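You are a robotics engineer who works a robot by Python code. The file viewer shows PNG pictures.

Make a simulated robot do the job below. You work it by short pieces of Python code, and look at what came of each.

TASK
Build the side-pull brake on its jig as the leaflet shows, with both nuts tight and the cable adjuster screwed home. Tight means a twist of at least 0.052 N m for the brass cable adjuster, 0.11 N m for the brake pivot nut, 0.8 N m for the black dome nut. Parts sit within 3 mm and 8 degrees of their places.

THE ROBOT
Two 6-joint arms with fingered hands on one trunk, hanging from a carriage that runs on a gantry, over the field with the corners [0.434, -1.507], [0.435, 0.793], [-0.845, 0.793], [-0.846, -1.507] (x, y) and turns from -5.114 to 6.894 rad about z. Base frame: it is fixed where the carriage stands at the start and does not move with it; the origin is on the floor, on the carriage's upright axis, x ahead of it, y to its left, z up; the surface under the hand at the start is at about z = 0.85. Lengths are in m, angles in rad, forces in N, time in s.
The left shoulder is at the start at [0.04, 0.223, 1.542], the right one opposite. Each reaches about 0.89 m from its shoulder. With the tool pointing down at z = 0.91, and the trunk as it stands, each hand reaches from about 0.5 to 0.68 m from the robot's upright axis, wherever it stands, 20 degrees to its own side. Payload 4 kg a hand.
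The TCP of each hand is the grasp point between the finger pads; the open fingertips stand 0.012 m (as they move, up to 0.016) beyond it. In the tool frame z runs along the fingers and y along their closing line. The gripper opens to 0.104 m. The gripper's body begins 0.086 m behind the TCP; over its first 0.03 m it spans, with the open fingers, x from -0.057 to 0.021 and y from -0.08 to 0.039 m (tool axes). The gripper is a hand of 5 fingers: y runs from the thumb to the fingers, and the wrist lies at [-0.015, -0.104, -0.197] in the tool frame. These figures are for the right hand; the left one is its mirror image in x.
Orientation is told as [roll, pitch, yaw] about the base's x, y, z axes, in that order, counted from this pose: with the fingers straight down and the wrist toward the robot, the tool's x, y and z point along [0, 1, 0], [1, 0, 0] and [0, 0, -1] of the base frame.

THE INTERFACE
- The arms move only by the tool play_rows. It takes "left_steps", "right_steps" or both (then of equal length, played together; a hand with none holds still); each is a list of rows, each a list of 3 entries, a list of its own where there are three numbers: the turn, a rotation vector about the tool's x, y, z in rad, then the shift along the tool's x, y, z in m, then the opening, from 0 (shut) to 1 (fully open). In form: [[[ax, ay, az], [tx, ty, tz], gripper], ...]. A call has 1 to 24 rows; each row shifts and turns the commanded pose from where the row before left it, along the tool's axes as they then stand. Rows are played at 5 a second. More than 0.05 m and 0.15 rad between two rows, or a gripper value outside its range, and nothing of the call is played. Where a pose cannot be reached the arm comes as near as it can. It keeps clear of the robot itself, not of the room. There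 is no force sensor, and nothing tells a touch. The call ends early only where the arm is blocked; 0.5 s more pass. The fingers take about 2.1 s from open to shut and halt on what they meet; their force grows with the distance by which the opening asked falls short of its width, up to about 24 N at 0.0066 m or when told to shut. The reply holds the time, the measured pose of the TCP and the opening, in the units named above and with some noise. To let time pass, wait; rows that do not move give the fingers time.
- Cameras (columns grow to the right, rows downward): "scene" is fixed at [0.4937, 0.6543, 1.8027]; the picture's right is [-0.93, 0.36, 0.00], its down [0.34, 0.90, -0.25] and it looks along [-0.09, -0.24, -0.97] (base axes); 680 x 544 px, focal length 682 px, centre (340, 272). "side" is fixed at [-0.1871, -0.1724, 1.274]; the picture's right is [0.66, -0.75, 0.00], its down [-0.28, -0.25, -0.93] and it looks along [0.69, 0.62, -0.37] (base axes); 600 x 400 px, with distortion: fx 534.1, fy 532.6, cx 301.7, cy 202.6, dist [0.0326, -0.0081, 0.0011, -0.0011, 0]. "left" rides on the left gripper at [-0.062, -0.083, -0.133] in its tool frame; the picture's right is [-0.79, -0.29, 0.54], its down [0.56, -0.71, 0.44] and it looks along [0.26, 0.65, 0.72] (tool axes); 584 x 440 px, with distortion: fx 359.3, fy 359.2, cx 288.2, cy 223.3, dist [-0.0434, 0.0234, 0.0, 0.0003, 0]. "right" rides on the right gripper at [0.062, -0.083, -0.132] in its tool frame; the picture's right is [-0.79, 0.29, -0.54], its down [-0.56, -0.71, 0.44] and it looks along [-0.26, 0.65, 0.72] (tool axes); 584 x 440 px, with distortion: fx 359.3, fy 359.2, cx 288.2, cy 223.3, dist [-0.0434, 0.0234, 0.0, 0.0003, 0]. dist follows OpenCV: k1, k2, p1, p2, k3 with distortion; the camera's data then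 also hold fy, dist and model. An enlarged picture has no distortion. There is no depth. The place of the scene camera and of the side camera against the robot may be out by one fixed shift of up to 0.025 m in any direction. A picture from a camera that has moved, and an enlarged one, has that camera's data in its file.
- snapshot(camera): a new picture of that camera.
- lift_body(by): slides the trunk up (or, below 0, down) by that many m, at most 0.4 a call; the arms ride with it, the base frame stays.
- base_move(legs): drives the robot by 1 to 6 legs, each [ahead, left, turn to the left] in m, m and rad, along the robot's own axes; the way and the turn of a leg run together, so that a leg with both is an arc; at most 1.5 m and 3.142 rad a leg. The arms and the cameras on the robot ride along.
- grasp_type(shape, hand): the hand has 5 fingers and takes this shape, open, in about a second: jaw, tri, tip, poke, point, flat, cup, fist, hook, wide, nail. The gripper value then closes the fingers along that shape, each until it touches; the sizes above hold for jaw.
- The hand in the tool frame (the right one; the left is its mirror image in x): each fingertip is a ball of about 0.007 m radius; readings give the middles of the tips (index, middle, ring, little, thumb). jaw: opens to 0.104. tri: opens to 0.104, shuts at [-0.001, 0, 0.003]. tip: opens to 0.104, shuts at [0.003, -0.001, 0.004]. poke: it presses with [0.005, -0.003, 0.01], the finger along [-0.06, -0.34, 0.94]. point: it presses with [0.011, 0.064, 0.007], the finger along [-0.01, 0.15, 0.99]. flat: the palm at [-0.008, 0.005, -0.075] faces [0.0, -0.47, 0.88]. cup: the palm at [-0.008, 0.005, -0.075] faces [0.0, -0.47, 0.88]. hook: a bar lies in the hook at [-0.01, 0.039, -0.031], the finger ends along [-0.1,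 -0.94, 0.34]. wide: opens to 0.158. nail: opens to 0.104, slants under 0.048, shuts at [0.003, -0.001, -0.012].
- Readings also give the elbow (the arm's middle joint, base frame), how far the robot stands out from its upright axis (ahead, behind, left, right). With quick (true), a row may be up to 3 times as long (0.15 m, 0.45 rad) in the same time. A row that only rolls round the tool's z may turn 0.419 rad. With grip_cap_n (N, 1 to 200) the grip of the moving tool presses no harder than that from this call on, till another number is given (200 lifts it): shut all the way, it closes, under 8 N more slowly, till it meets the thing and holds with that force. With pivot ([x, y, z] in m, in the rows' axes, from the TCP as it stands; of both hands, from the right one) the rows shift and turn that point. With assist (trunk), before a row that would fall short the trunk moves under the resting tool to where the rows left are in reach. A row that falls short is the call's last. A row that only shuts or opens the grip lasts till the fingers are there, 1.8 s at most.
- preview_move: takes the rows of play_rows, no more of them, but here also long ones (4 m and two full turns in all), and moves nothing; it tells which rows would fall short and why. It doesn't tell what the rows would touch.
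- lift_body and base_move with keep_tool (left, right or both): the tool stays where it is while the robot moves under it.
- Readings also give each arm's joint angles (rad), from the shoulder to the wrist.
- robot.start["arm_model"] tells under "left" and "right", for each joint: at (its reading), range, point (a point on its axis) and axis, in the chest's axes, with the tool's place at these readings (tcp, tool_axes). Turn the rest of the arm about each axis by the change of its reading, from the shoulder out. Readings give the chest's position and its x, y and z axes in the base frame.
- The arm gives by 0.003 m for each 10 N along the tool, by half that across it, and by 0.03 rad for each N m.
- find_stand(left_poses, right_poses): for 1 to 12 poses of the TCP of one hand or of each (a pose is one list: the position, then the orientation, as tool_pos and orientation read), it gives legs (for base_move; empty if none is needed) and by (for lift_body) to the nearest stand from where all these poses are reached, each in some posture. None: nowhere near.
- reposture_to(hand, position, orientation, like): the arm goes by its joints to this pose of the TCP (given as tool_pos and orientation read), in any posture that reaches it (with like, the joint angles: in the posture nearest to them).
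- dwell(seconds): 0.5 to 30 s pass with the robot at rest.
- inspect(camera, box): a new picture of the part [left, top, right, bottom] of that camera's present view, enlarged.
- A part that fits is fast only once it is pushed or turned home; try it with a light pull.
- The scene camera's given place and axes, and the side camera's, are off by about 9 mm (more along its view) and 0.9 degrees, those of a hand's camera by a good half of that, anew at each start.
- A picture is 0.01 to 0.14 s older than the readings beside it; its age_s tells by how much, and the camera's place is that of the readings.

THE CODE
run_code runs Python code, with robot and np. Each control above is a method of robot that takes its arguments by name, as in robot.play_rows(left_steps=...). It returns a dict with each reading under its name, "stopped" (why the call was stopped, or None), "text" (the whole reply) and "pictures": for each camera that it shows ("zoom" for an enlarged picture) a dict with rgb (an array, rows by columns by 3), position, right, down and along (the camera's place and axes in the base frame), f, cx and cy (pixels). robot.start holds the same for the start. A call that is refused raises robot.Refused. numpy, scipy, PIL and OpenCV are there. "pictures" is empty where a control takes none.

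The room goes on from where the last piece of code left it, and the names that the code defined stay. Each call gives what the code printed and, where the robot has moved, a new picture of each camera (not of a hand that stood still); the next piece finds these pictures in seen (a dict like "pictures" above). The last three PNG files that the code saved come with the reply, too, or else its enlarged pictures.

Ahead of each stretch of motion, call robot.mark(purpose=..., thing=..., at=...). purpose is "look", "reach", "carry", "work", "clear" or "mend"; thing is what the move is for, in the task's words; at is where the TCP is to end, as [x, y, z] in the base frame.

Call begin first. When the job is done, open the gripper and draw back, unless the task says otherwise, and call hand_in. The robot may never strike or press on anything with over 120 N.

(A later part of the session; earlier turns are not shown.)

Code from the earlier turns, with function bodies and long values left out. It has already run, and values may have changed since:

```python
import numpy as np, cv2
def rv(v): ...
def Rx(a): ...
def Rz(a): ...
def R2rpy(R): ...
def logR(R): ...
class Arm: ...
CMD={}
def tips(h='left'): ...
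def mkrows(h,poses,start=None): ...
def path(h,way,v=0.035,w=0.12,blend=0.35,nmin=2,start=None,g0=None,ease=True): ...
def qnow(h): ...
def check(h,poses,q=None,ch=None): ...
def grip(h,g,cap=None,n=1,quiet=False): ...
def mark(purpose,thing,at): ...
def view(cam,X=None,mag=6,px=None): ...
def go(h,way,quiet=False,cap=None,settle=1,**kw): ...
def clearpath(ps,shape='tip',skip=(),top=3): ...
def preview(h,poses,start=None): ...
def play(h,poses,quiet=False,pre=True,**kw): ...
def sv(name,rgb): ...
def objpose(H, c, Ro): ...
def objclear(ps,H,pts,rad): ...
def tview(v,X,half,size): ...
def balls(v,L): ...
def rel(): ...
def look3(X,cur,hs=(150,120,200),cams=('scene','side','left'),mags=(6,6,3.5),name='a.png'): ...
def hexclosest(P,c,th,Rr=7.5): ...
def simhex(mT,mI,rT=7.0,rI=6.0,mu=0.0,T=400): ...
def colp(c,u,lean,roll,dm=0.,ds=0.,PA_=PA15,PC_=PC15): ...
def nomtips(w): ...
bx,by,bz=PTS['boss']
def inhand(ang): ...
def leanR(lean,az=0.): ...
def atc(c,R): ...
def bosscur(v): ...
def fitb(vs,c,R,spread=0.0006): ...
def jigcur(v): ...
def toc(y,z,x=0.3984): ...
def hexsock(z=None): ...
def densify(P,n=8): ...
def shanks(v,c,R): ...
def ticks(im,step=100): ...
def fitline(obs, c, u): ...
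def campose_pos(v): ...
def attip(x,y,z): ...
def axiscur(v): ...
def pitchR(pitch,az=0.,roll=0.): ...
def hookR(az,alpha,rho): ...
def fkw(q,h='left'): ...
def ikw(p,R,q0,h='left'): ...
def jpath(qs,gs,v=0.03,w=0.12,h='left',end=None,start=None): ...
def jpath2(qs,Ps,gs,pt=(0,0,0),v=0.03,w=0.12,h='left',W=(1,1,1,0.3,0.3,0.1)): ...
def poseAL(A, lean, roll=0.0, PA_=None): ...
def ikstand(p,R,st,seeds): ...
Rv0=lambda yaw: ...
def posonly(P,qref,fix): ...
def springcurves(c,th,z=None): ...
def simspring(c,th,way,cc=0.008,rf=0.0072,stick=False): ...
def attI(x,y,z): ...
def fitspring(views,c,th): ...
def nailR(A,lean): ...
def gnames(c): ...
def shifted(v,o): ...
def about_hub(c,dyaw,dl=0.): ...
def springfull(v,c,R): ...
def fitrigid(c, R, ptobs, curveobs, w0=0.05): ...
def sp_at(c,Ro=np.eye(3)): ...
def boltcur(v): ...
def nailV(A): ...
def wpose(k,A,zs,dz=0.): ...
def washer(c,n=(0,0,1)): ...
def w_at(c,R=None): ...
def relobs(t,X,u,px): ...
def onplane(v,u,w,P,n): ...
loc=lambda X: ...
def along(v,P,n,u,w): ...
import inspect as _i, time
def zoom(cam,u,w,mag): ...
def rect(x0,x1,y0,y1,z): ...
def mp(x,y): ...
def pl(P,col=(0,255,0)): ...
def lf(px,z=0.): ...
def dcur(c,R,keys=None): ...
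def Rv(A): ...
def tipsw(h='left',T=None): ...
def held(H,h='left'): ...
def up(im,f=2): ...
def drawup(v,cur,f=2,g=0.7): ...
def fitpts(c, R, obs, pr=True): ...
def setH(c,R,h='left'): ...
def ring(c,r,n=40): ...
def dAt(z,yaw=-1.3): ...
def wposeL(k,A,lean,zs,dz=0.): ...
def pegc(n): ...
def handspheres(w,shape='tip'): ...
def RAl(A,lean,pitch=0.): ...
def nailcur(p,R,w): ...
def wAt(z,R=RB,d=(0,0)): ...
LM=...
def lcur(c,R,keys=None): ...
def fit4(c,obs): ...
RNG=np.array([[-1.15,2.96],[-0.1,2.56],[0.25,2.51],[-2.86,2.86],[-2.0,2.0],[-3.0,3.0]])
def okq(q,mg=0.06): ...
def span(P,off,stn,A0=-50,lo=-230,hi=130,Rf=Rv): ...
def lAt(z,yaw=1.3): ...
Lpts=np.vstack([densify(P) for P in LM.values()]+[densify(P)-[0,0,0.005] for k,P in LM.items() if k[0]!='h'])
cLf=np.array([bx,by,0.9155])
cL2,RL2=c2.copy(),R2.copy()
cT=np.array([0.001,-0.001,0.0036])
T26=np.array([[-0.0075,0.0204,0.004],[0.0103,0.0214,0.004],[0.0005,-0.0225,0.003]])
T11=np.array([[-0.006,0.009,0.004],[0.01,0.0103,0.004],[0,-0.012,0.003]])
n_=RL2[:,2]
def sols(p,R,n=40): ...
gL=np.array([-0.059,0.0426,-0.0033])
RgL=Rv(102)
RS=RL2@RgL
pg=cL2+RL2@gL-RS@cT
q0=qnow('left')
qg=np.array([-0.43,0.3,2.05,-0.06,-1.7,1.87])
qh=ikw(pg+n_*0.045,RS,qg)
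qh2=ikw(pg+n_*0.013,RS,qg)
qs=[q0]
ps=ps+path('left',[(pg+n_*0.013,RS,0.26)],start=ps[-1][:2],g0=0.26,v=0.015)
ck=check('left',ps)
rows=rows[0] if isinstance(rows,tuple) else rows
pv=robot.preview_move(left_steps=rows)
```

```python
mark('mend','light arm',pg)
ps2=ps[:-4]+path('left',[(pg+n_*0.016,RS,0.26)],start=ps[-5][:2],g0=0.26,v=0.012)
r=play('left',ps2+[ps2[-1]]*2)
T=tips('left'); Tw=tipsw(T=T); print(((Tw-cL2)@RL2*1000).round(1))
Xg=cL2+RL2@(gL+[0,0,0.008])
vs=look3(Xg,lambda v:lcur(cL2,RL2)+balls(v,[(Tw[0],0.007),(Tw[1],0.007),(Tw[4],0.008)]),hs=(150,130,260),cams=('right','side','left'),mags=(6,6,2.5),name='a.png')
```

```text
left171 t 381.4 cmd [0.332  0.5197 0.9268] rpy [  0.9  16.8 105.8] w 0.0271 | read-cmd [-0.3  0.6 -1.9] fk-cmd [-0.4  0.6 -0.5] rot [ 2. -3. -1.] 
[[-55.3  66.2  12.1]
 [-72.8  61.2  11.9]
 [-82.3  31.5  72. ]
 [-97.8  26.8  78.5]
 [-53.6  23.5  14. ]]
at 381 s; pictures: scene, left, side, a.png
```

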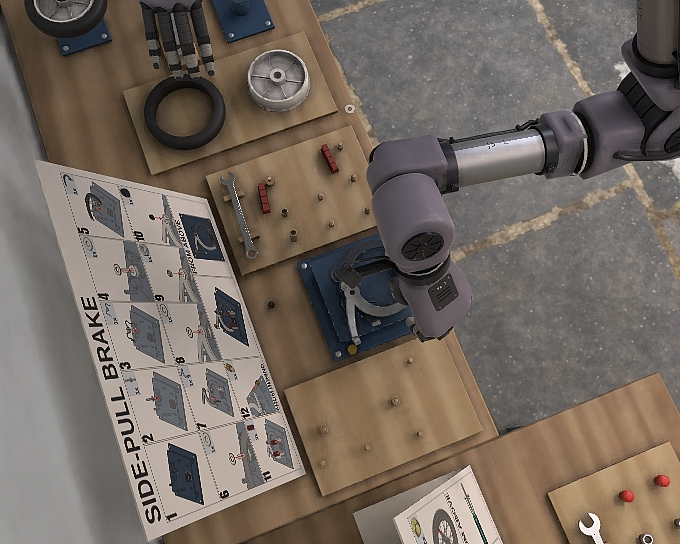

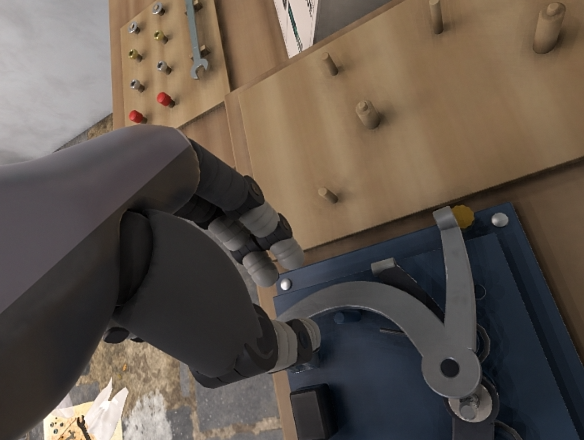

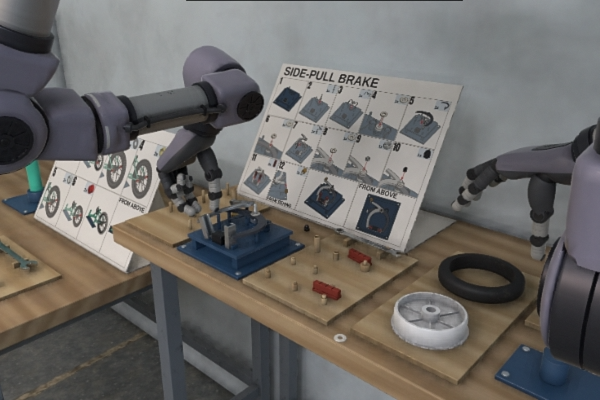

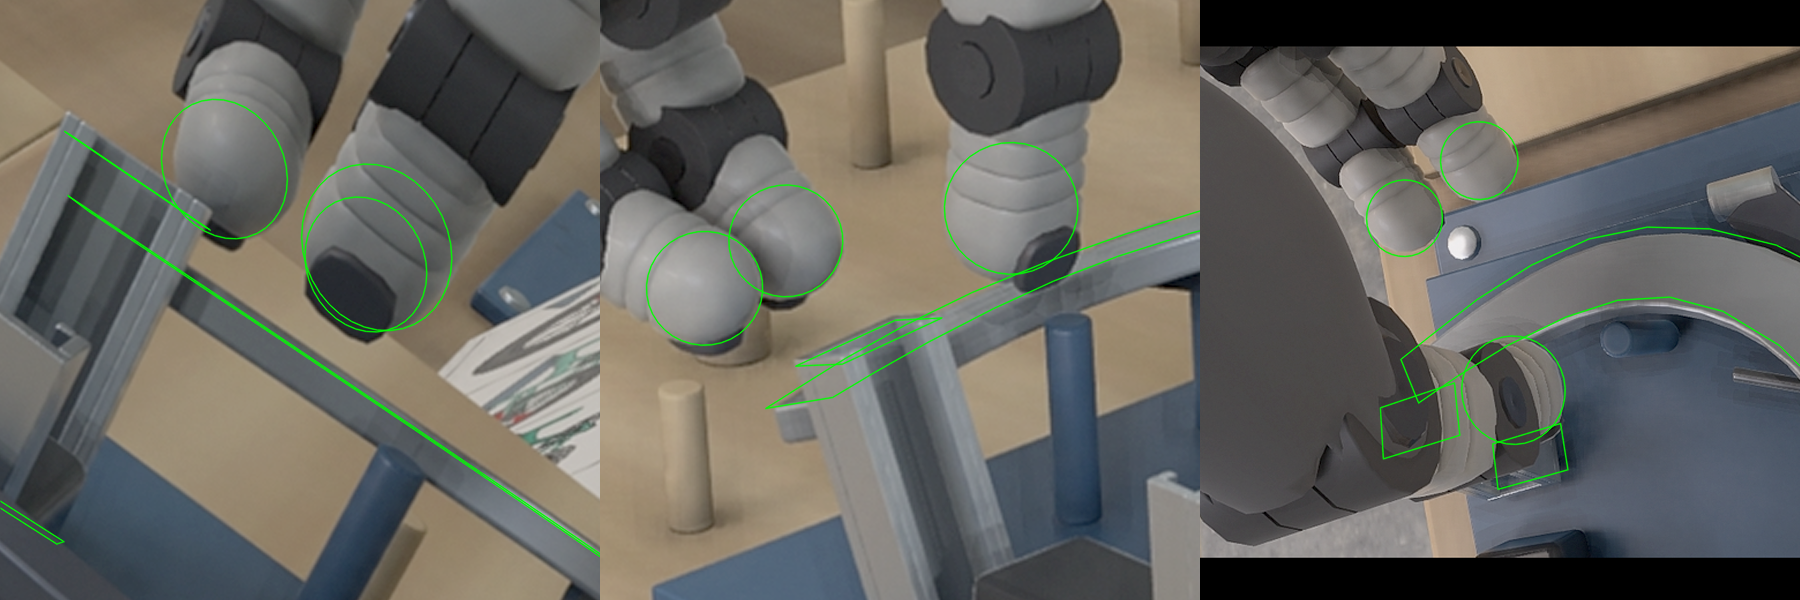

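```python
pg=pg+RL2@np.array([-0.0005,-0.0007,-0.0006])
r=go('left',[(pg,RS,0.26)],v=0.005,settle=2)
T=tips('left'); Tw=tipsw(T=T); print(((Tw-cL2)@RL2*1000).round(1))
Xg=cL2+RL2@gL
vs=look3(Xg,lambda v:lcur(cL2,RL2)+balls(v,[(Tw[0],0.007),(Tw[1],0.007),(Tw[4],0.008)]),hs=(130,130,200),cams=('right','side','left'),mags=(6,6,3),name='a.png')
```

```text
left172 t 383.1 cmd [0.3325 0.5143 0.9111] rpy [  0.9  16.8 105.8] w 0.0271 | read-cmd [ 0.1  0.6 -1.4] fk-cmd [-0.8  0.2 -0.5] rot [ 2. -3. -1.] 
[[-55.8  65.5  -4.5]
 [-73.3  60.5  -4.7]
 [-82.8  30.8  55.4]
 [-98.3  26.1  61.9]
 [-54.1  22.8  -2.6]]
at 383 s; pictures: scene, left, side, a.png
```

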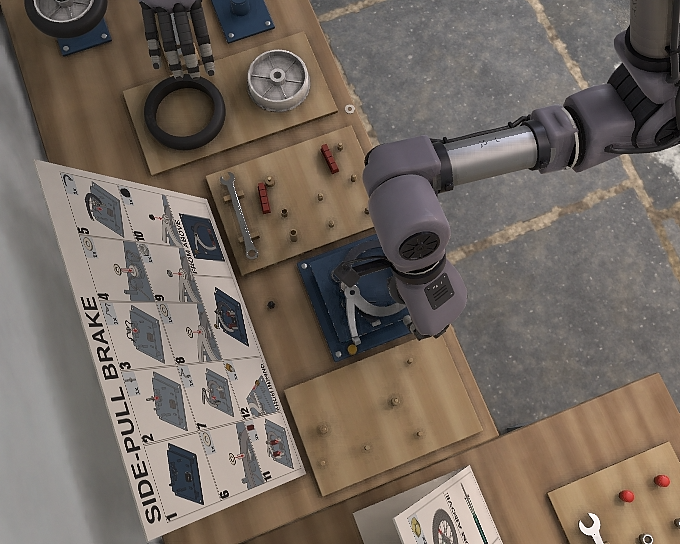

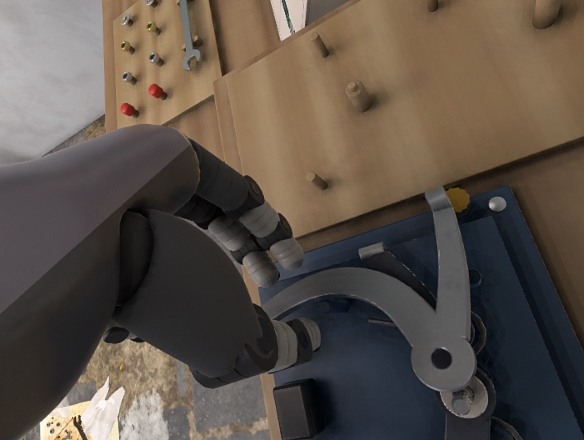

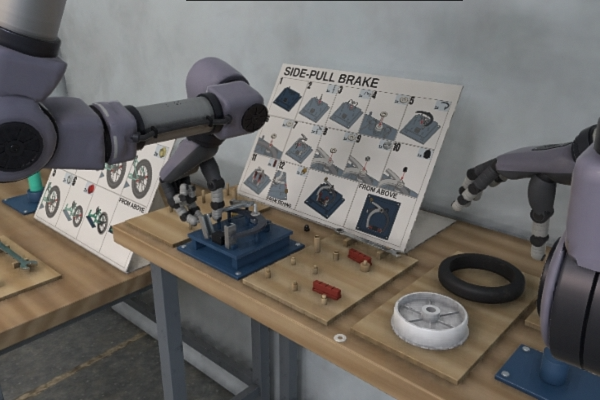

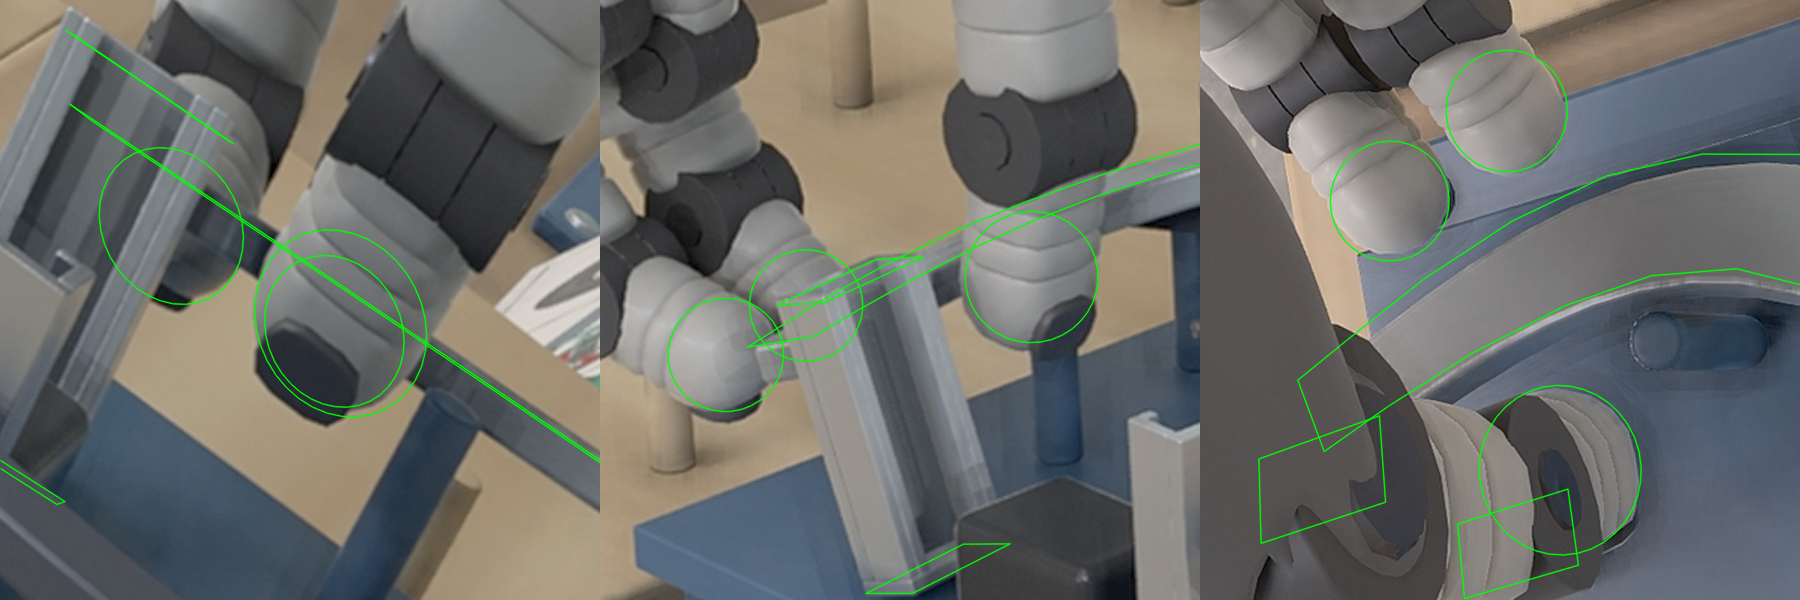

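```python
pg=pg+RL2@np.array([0,-0.0008,0])
r=play('left',[(pg,RS,0.2),(pg,RS,0.0),(pg,RS,0.0),(pg,RS,0.0),(pg,RS,0.0)],grip_cap_n=10)
print(tips('left'))
HL=setH(cL2,RL2)
r=go('left',[(pg+[0,0,0.010],RS,0.0)],v=0.003,settle=1)
c_,R_=held(HL); print(tips('left'))
vs=look3(c_+R_@np.array([-0.035,0.03,-0.005]),lambda v:lcur(c_,R_),hs=(220,230,220),cams=('right','side','left'),mags=(4.5,6,1.7),name='a.png')
```

```text
left173 t 385.4 cmd [0.3326 0.5136 0.9113] rpy [  0.9  16.8 105.8] w 0.0066 | read-cmd [ 0.5  1.5 -1.2] fk-cmd [-0.5  0.3 -0.2] rot [ 2. -3. -1.] 
[[-0.0061  0.0102  0.0049]
 [ 0.0099  0.0103  0.0043]
 [ 0.0256 -0.0068 -0.0623]
 [ 0.0414 -0.0093 -0.0669]
 [-0.0002 -0.0124  0.0027]]
left174 t 387.0 cmd [0.3326 0.5136 0.9213] rpy [  0.8  16.8 105.9] w 0.0069 | read-cmd [-0.4  1.8 -2.4] fk-cmd [-0.8  1.1 -1.1] rot [ 2. -5.  2.] 
[[-0.0061  0.0102  0.0049]
 [ 0.0105  0.0093  0.0025]
 [ 0.026  -0.0055 -0.0661]
 [ 0.0425 -0.0073 -0.0711]
 [-0.0002 -0.0124  0.0027]]
at 387 s; pictures: scene, left, side, a.png
```

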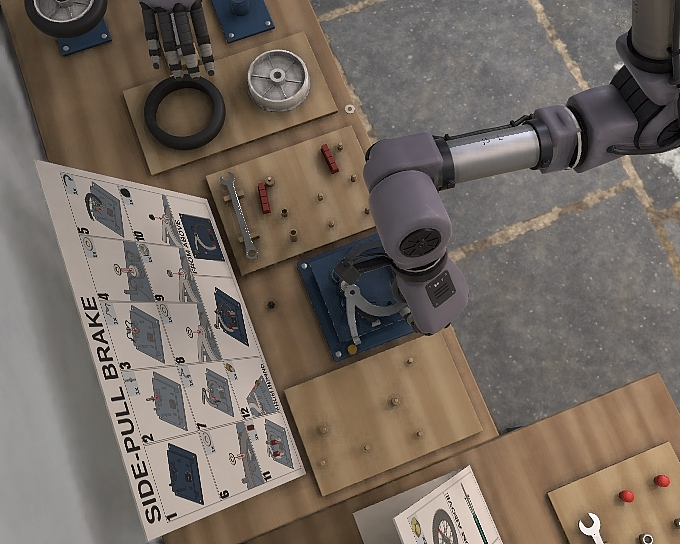

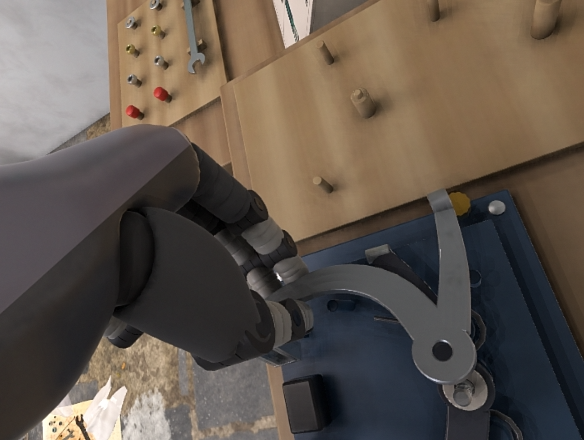

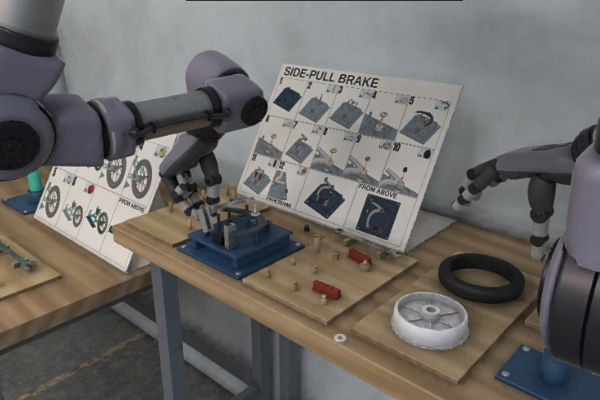

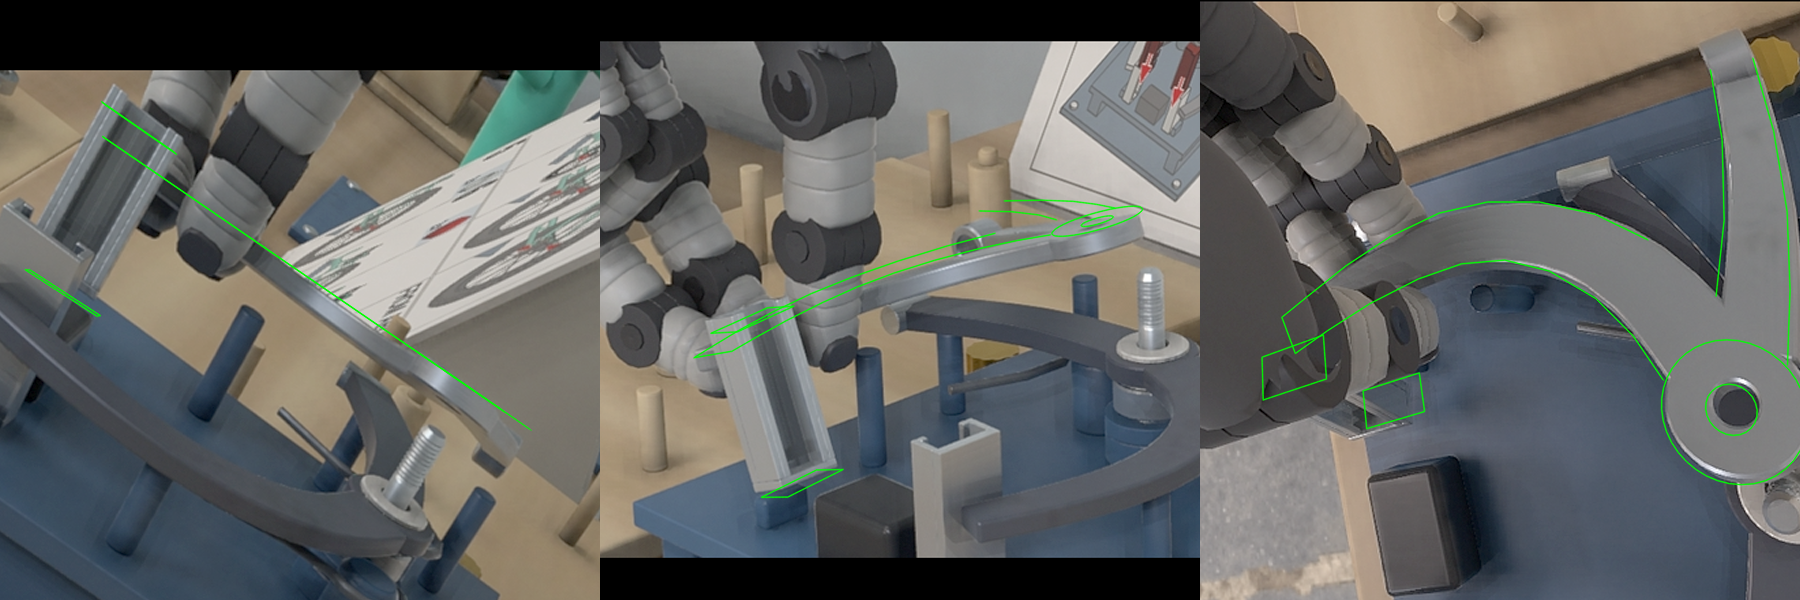

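```python
c_,R_=held(HL); gw=c_+R_@gL; Q=rv(R_@np.array([-0.012,0.05,0]))
HL=setH(gw+Q@(c_-gw)+np.array([0,0,0.0005]),Q@R_)
mark('carry','light arm',lAt(0.9155)[0])
way=[objpose(HL,np.array([bx-0.001,by+0.009,0.943]),Rx(-0.12)@Rz(0.04))+(0.,),lAt(0.9415,1.5)+(0.,),lAt(0.938,1.5)+(0.,)]
ps=path('left',way,v=0.008,w=0.07); print(len(ps),objclear(ps,HL,Lpts,0.0))
r=go('left',way,v=0.008,w=0.07,settle=2)
c_,R_=held(HL); print(tips('left'))
Xl=c_+np.array([0,0,-0.006])
vs=look3(Xl,lambda v:lcur(c_,R_)+boltcur(v),hs=(130,110,170),cams=('right','side','left'),mags=(6,6,3.5),name='a.png')
vD=view('side',c_+R_@np.array([-0.035,0.02,-0.015]),6); vD2,a=drawup(vD,lcur(c_,R_)); sv('b.png',a)
vS=view('scene',c_+R_@np.array([-0.02,0.02,0]),6); vS2,a=drawup(vS,lcur(c_,R_),1.6); sv('c.png',a)
```

```text
7 [(0.0063, 'bolt', 0), (0.0085, 'block', 0), (0.0097, 'post2', 0), (0.0108, 'dkt2', 0)]
left175 t 388.9 cmd [0.3348 0.5032 0.9372] rpy [ -3.   -0.2 103.6] w 0.0067 | read-cmd [-0.7  1.6 -2.4] fk-cmd [-0.9  1.  -1.3] rot [ 2. -1.  3.] 
[[-0.0061  0.0102  0.0049]
 [ 0.0105  0.0093  0.0025]
 [ 0.026  -0.0055 -0.0661]
 [ 0.0425 -0.0073 -0.0711]
 [-0.0002 -0.0124  0.0027]]
at 389 s; pictures: scene, left, side, a.png, b.png, c.png
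```

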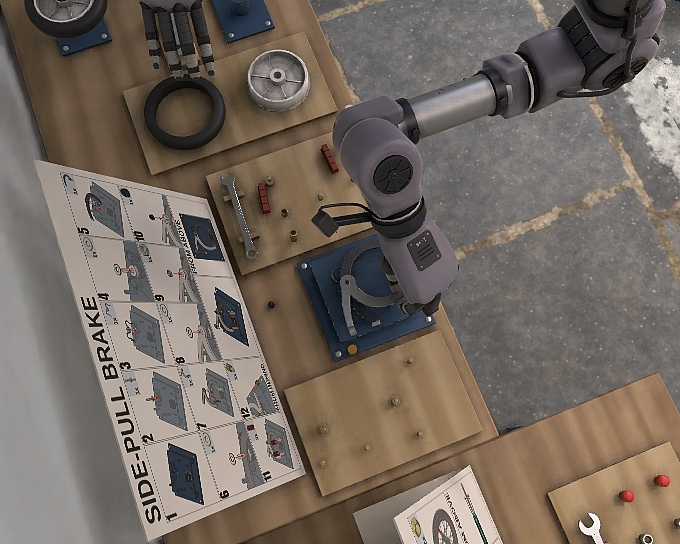

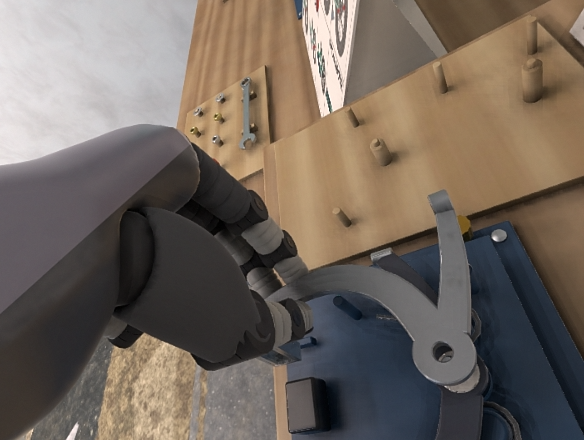

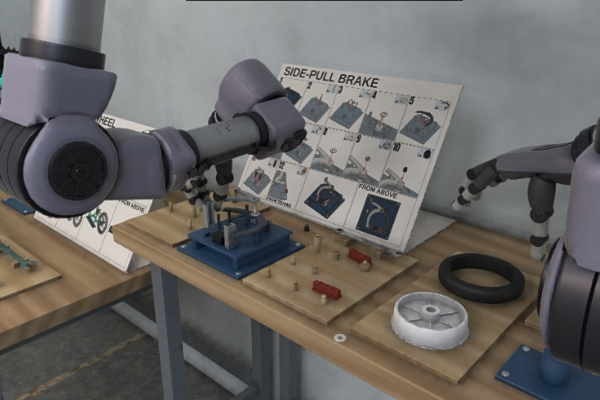

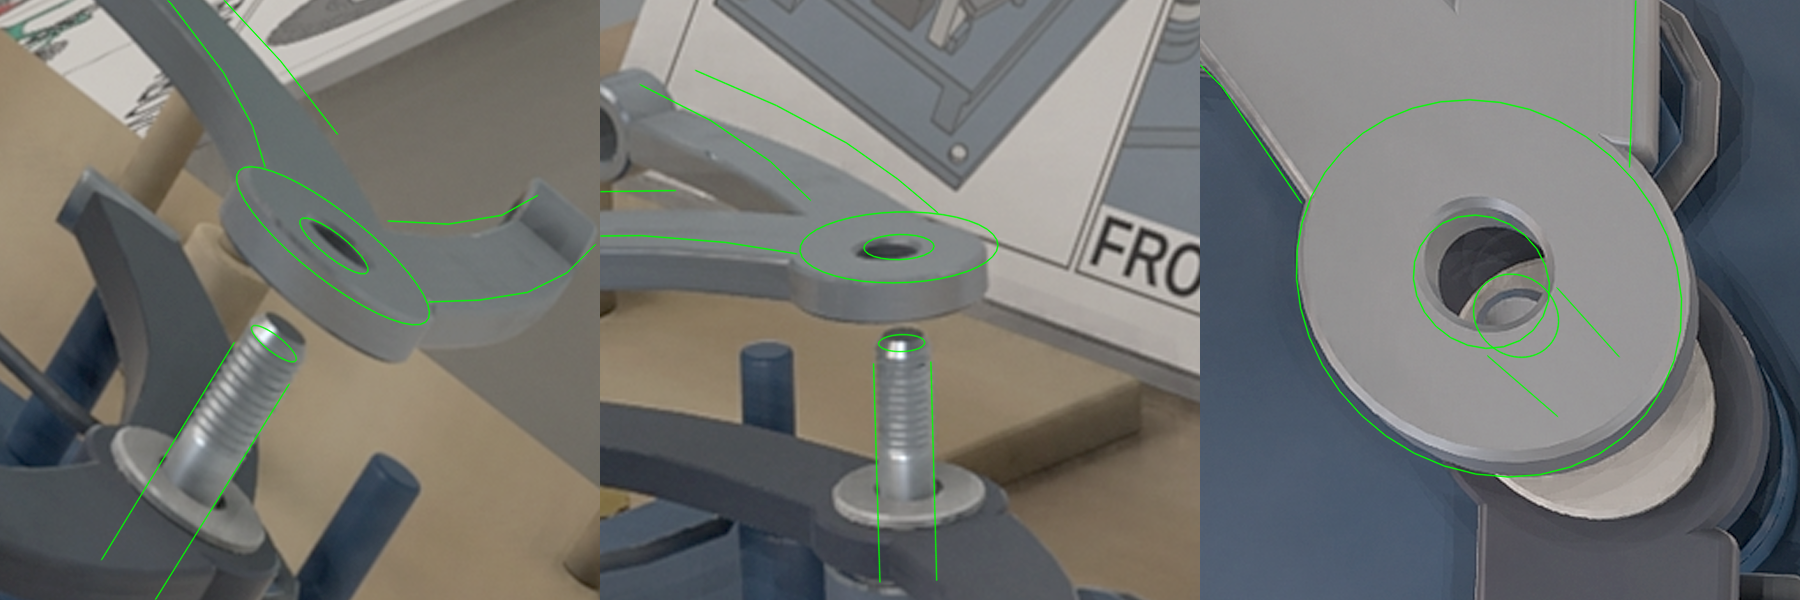

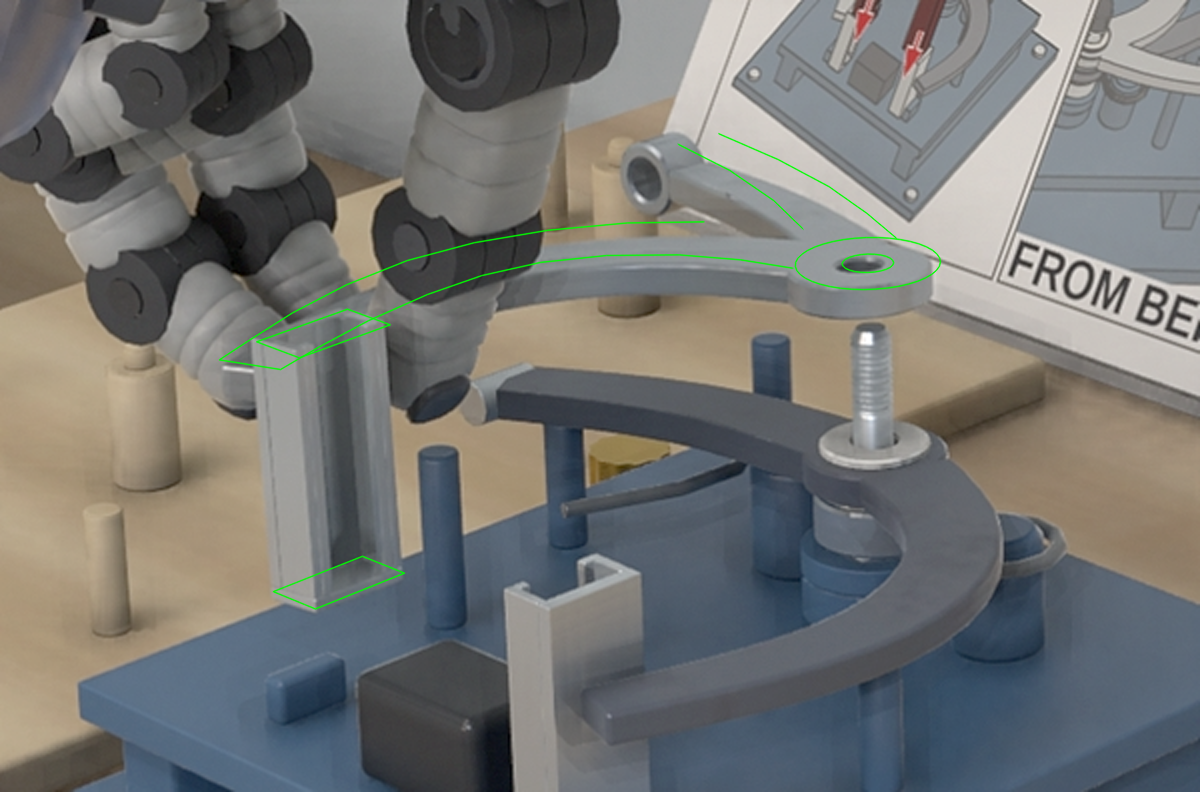

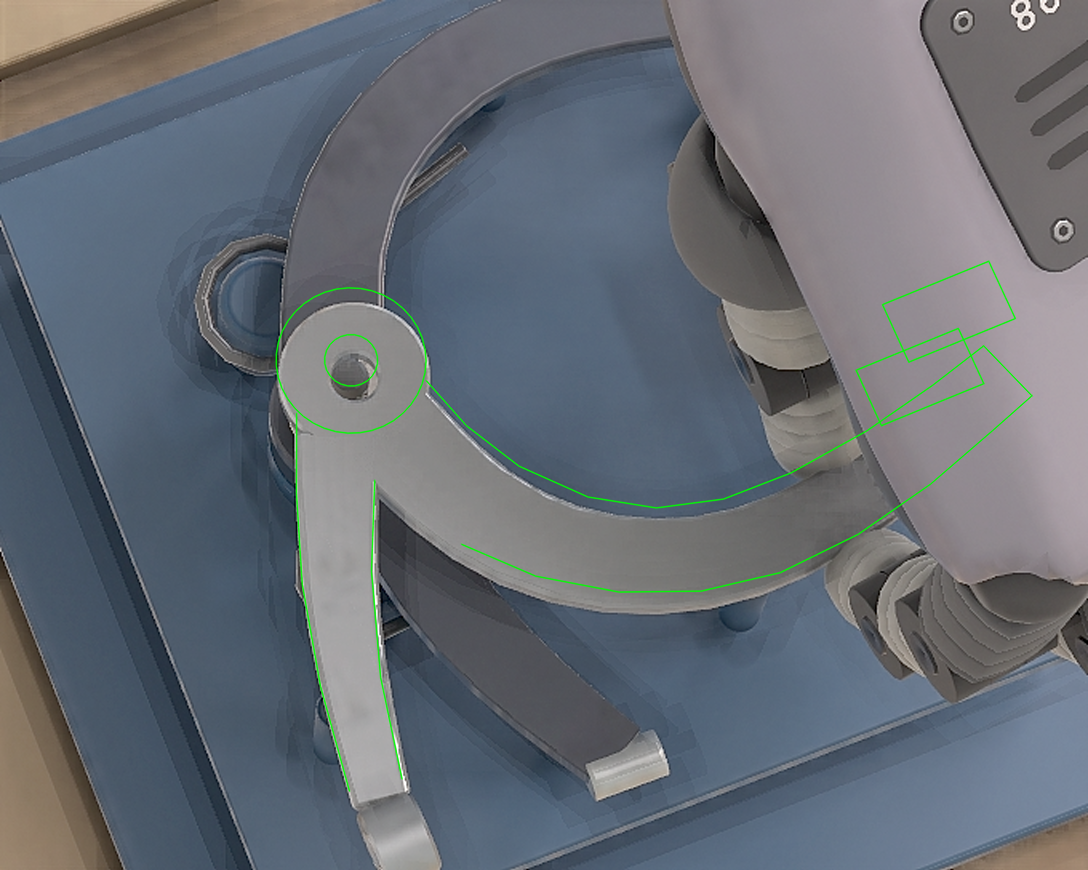

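```python
tR,tD,tL=[tview(v,Xl,h_,600) for v,h_ in zip(vs,(130,110,170))]
FORK=(-0.0041,0.0182,0)
obs=[(vS2,353,376,(0,0,0),2),(tD,287,249,(0,0,0),2),(vD2,253,343,(-0.0856,0.0308,0.0056),1),(vD2,293,356,(-0.0856,0.022,0.0056),1),(vD2,381,320,(-0.0696,0.022,0.0056),1),(vD2,316,610,(-0.0856,0.022,-0.0314),1),(vD2,402,573,(-0.0696,0.022,-0.0314),1),(vD2,222,368,(-0.0838,0.0400,0),1),(vS2,357,804,tuple(LM['levO'][-1]),1),(vD2,643,178,(0.0173,0.0618,-0.0026),1)]
c2,R2=fitpts(c_,R_,obs)
print((c2-[bx,by,0.928])*1000,'rotvec',np.degrees(logR(R2)))
HL=setH(c2,R2)
r=go('left',[lAt(0.9355,1.5)+(0.,)],v=0.0015,w=0.025,settle=2)
c_,R_=held(HL); print(tips('left'))
Xl=c_+np.array([0,0,-0.006])
vs=look3(Xl,lambda v:lcur(c_,R_)+boltcur(v),hs=(130,110,100),cams=('right','side','scene'),mags=(6,6,6),name='a.png')
vD=view('side',c_+R_@np.array([-0.035,0.02,-0.015]),6); vD2,a=drawup(vD,lcur(c_,R_)); sv('b.png',a)
```

```text
res mm [[0.3, -0.3], [0.1, -0.1], [-0.2, -0.2], [0.2, -0.2], [0.5, 0.5], [-0.1, 0.1], [0.2, 0.6], [-0.2, -0.5], [0.2, 0.8], [0.5, -0.1]]
[0.2469 1.9973 9.1737] rotvec [-3.1207  1.3921  2.3779]
left176 t 390.4 cmd [0.3351 0.5021 0.9363] rpy [ -4.9  -3.2 102.6] w 0.0067 | read-cmd [-0.7  1.8 -2.5] fk-cmd [-0.5  0.6 -1.3] rot [ 5.  3. -1.] 
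[[-0.0061  0.0102  0.0049]
 [ 0.0105  0.0093  0.0025]
 [ 0.026  -0.0055 -0.0661]
 [ 0.0425 -0.0073 -0.0711]
 [-0.0002 -0.0124  0.0027]]
at 390 s; pictures: scene, left, side, a.png, b.png
```

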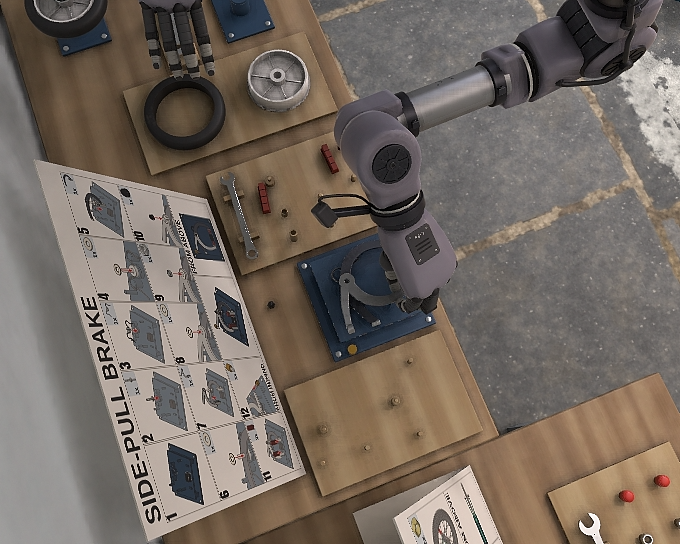

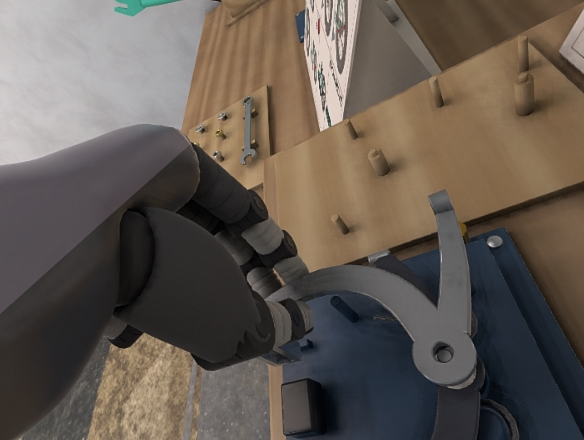

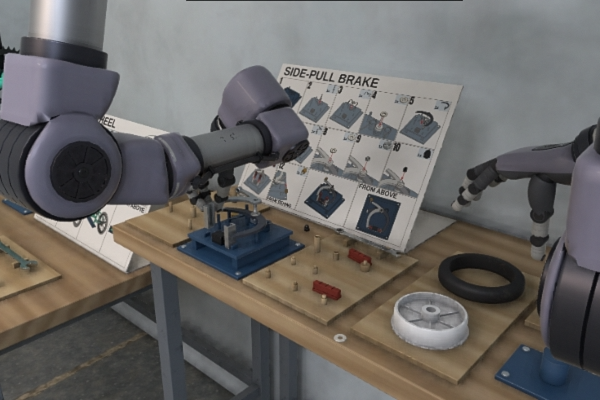

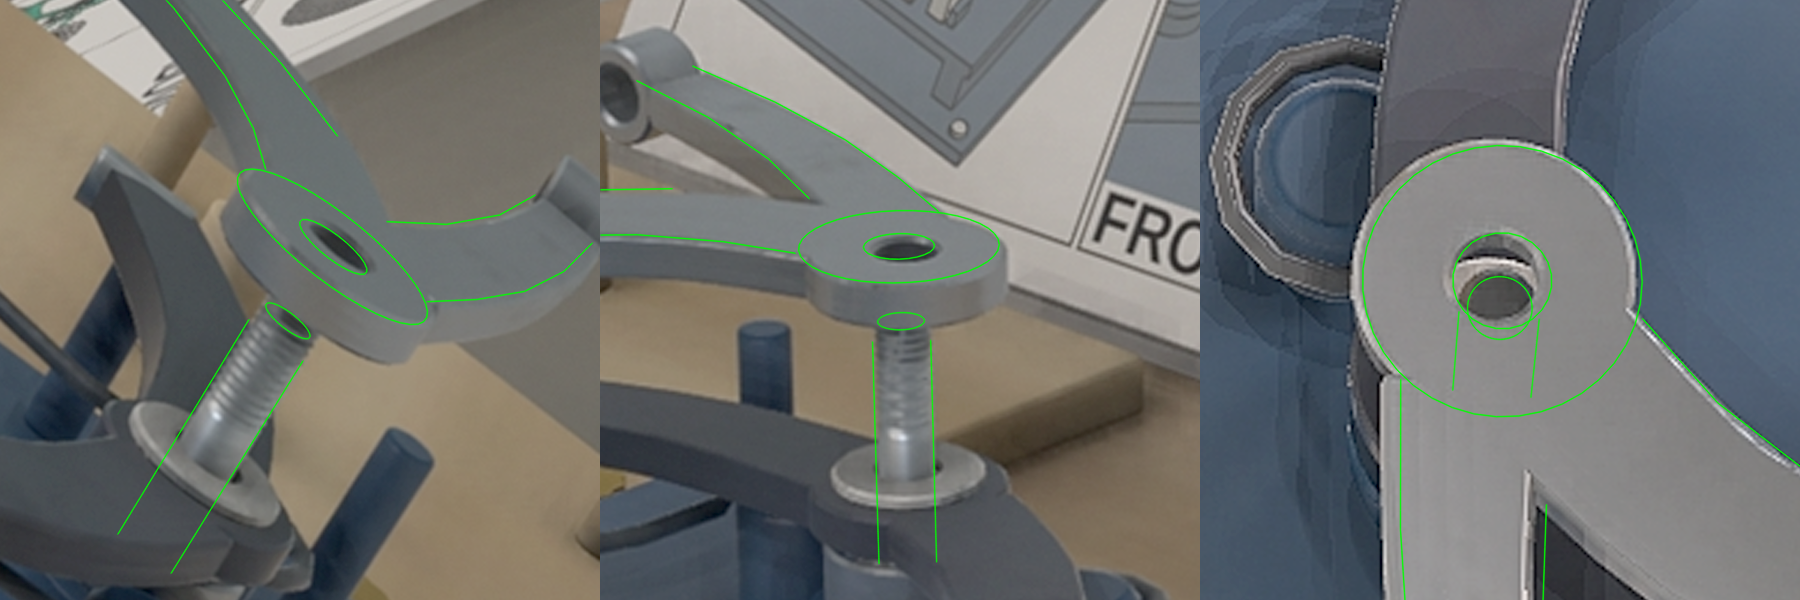

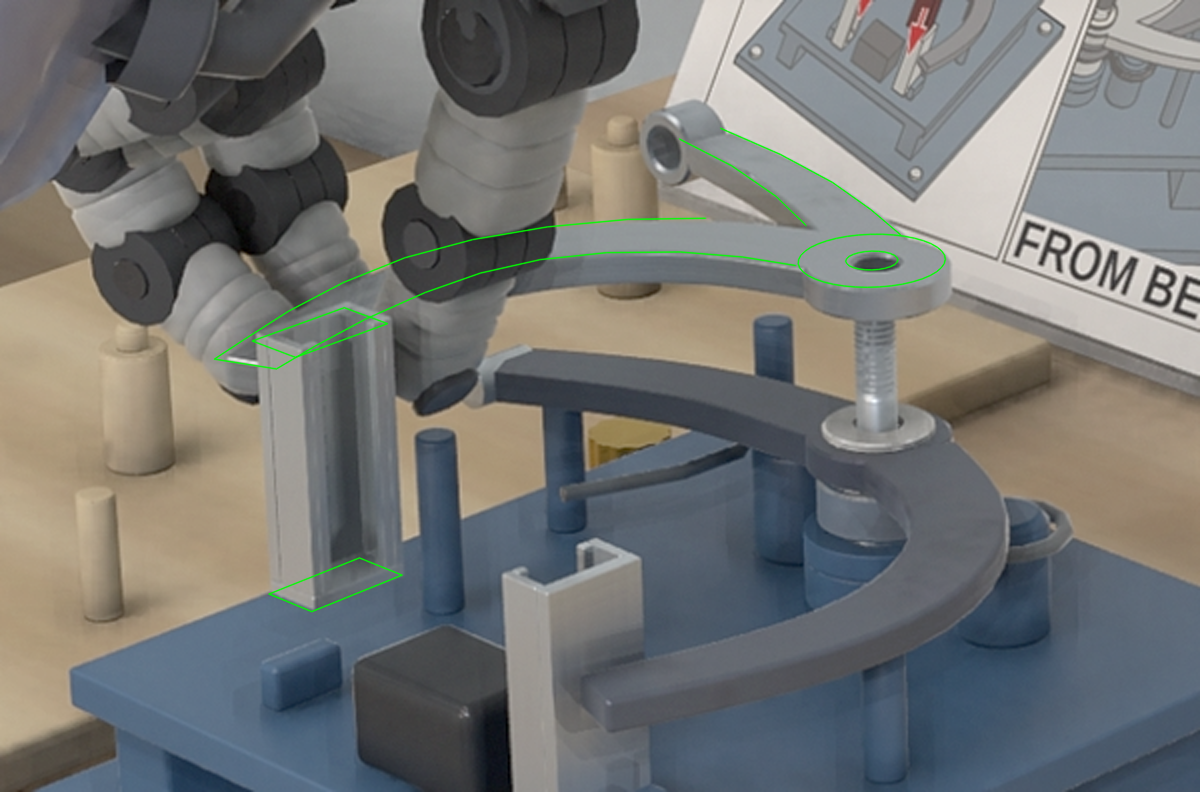

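```python
HL=setH(c_+np.array([0.0004,-0.0002,0]),R_)
r=go('left',[lAt(0.9335,1.4)+(0.,),lAt(0.9245,1.4)+(0.,),lAt(0.9168,1.0)+(0.,)],v=0.002,settle=2)
c_,R_=held(HL); print(tips('left'))
Xl=np.array([bx,by,0.912])
vs=look3(Xl,lambda v:lcur(c_,R_,['boss','hole'])+boltcur(v),hs=(150,130,100),cams=('right','side','scene'),mags=(6,6,6),name='a.png')
vD=view('side',cLf+np.array([-0.035,0.01,-0.012]),6); vD2,a=drawup(vD,lcur(c_,R_)); sv('b.png',a)
```

```text
left177 t 393.3 cmd [0.3351 0.5029 0.9176] rpy [ -4.8  -3.2 102.2] w 0.0059 | read-cmd [ 0.2  1.  -1.6] fk-cmd [-1.2  1.1  0.1] rot [5. 4. 1.] 
[[-0.0059  0.0089  0.0038]
 [ 0.0101  0.0089  0.0041]
 [ 0.026  -0.0055 -0.0661]
 [ 0.0425 -0.0073 -0.0711]
 [-0.0002 -0.0124  0.0027]]
at 393 s; pictures: scene, left, side, a.png, b.png
```

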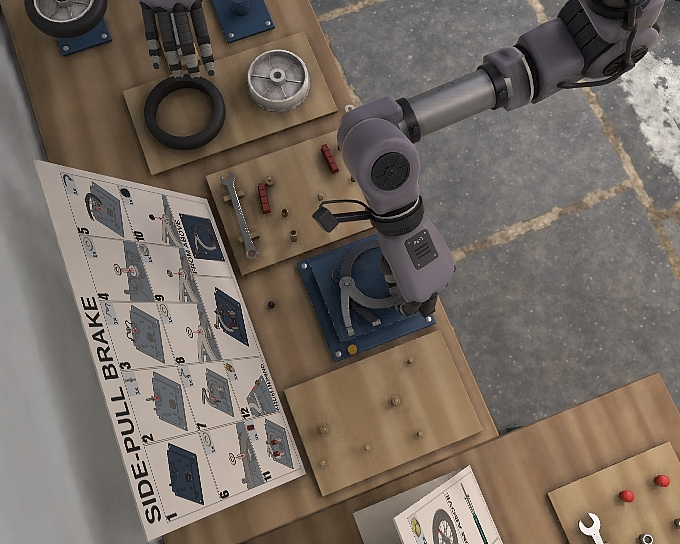

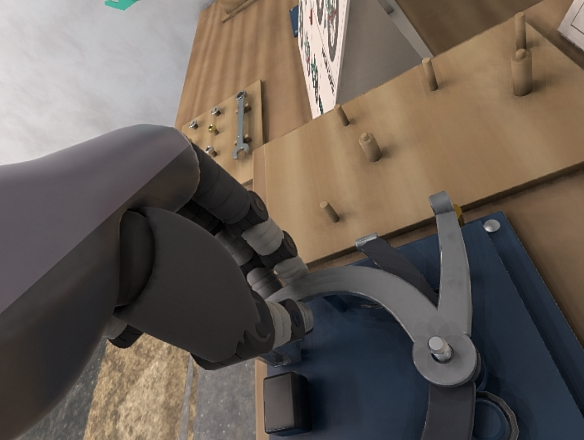

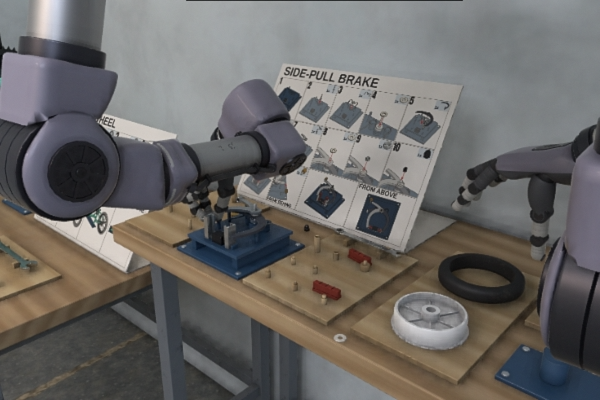

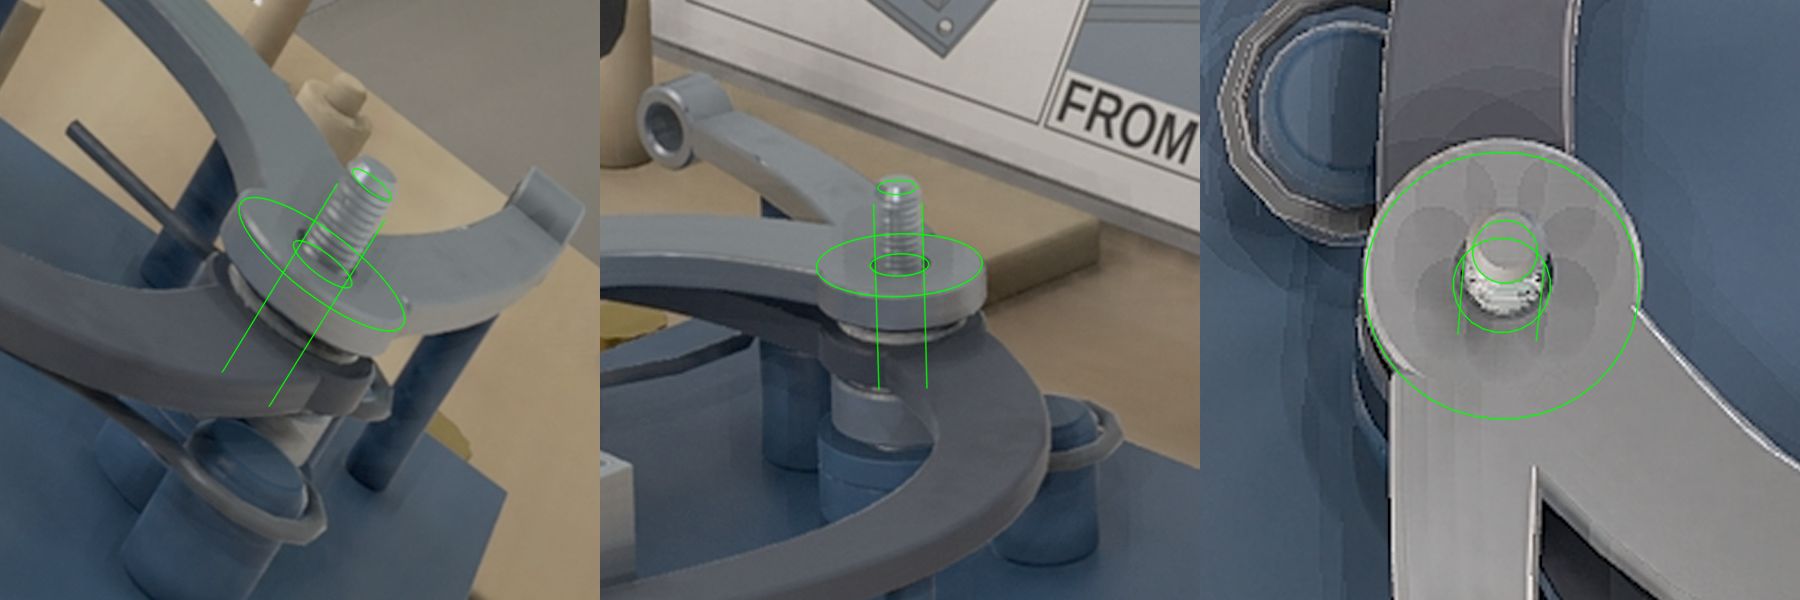

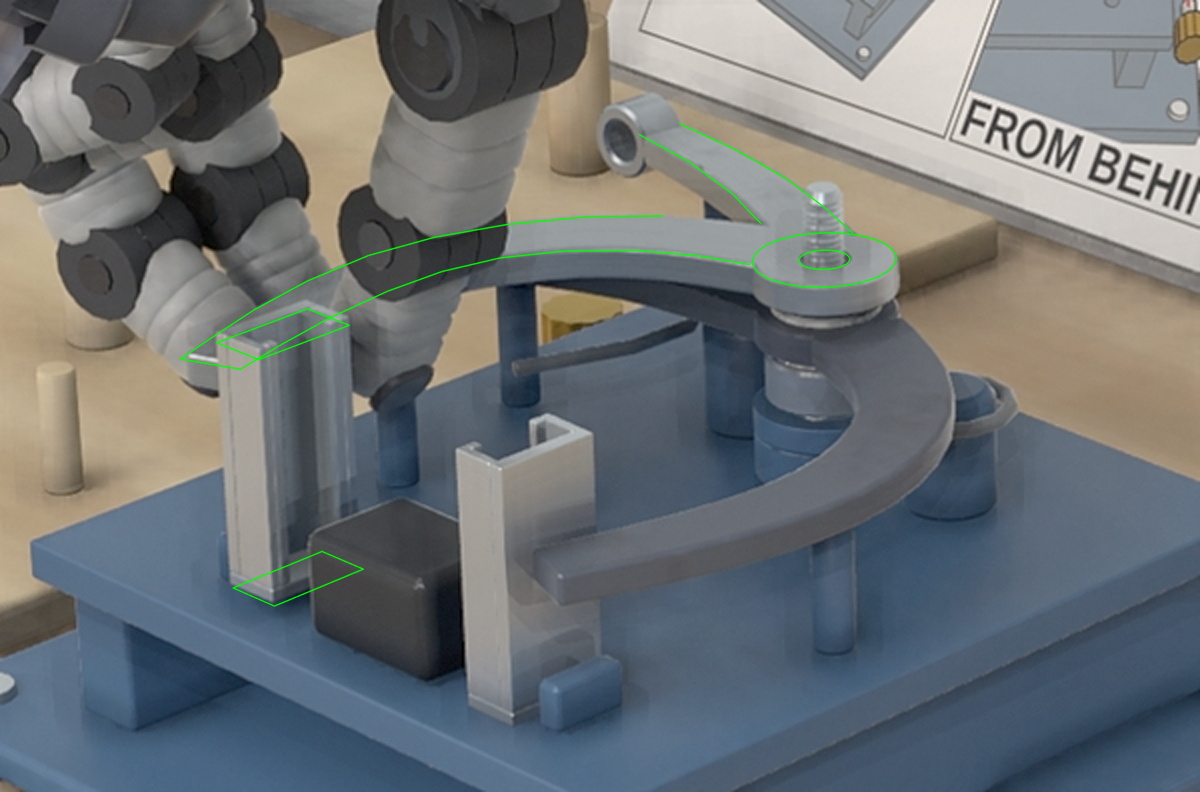

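```python
r=go('left',[lAt(0.9159,0.6)+(0.,)],v=0.001,w=0.01,settle=1)
p0,R0_=CMD['left']
mark('clear','light arm',p0+[0,0,0.04])
r=grip('left',0.21,cap=200,n=2)
print(tips('left'))
vs=look3(Xl,lambda v:lcur(cLf,np.eye(3),['boss','hole'])+boltcur(v),hs=(150,130,100),cams=('right','side','scene'),mags=(6,6,6),name='a.png')
vD=view('side',cLf+np.array([-0.035,0.01,-0.012]),6); vD2,a=drawup(vD,lcur(cLf,np.eye(3))); sv('b.png',a)
```

```text
left178 t 394.6 cmd [0.3354 0.5033 0.9167] rpy [ -4.8  -3.2 101.8] w 0.007 | read-cmd [-0.5  1.5 -1.3] fk-cmd [-1.5  1.  -0.2] rot [ 6.  4. -0.] 
left179 t 396.2 cmd [0.3354 0.5033 0.9167] rpy [ -4.8  -3.2 101.8] w 0.0222 | read-cmd [-0.6  1.4 -1.2] fk-cmd [-0.6  1.   0.5] rot [ 6.  4. -0.] 
[[-0.0069  0.0184  0.0043]
 [ 0.0092  0.0177  0.004 ]
 [ 0.0262 -0.0072 -0.0553]
 [ 0.0418 -0.0091 -0.0622]
 [ 0.0005 -0.0178  0.0032]]
at 396 s; pictures: scene, left, side, a.png, b.png
```

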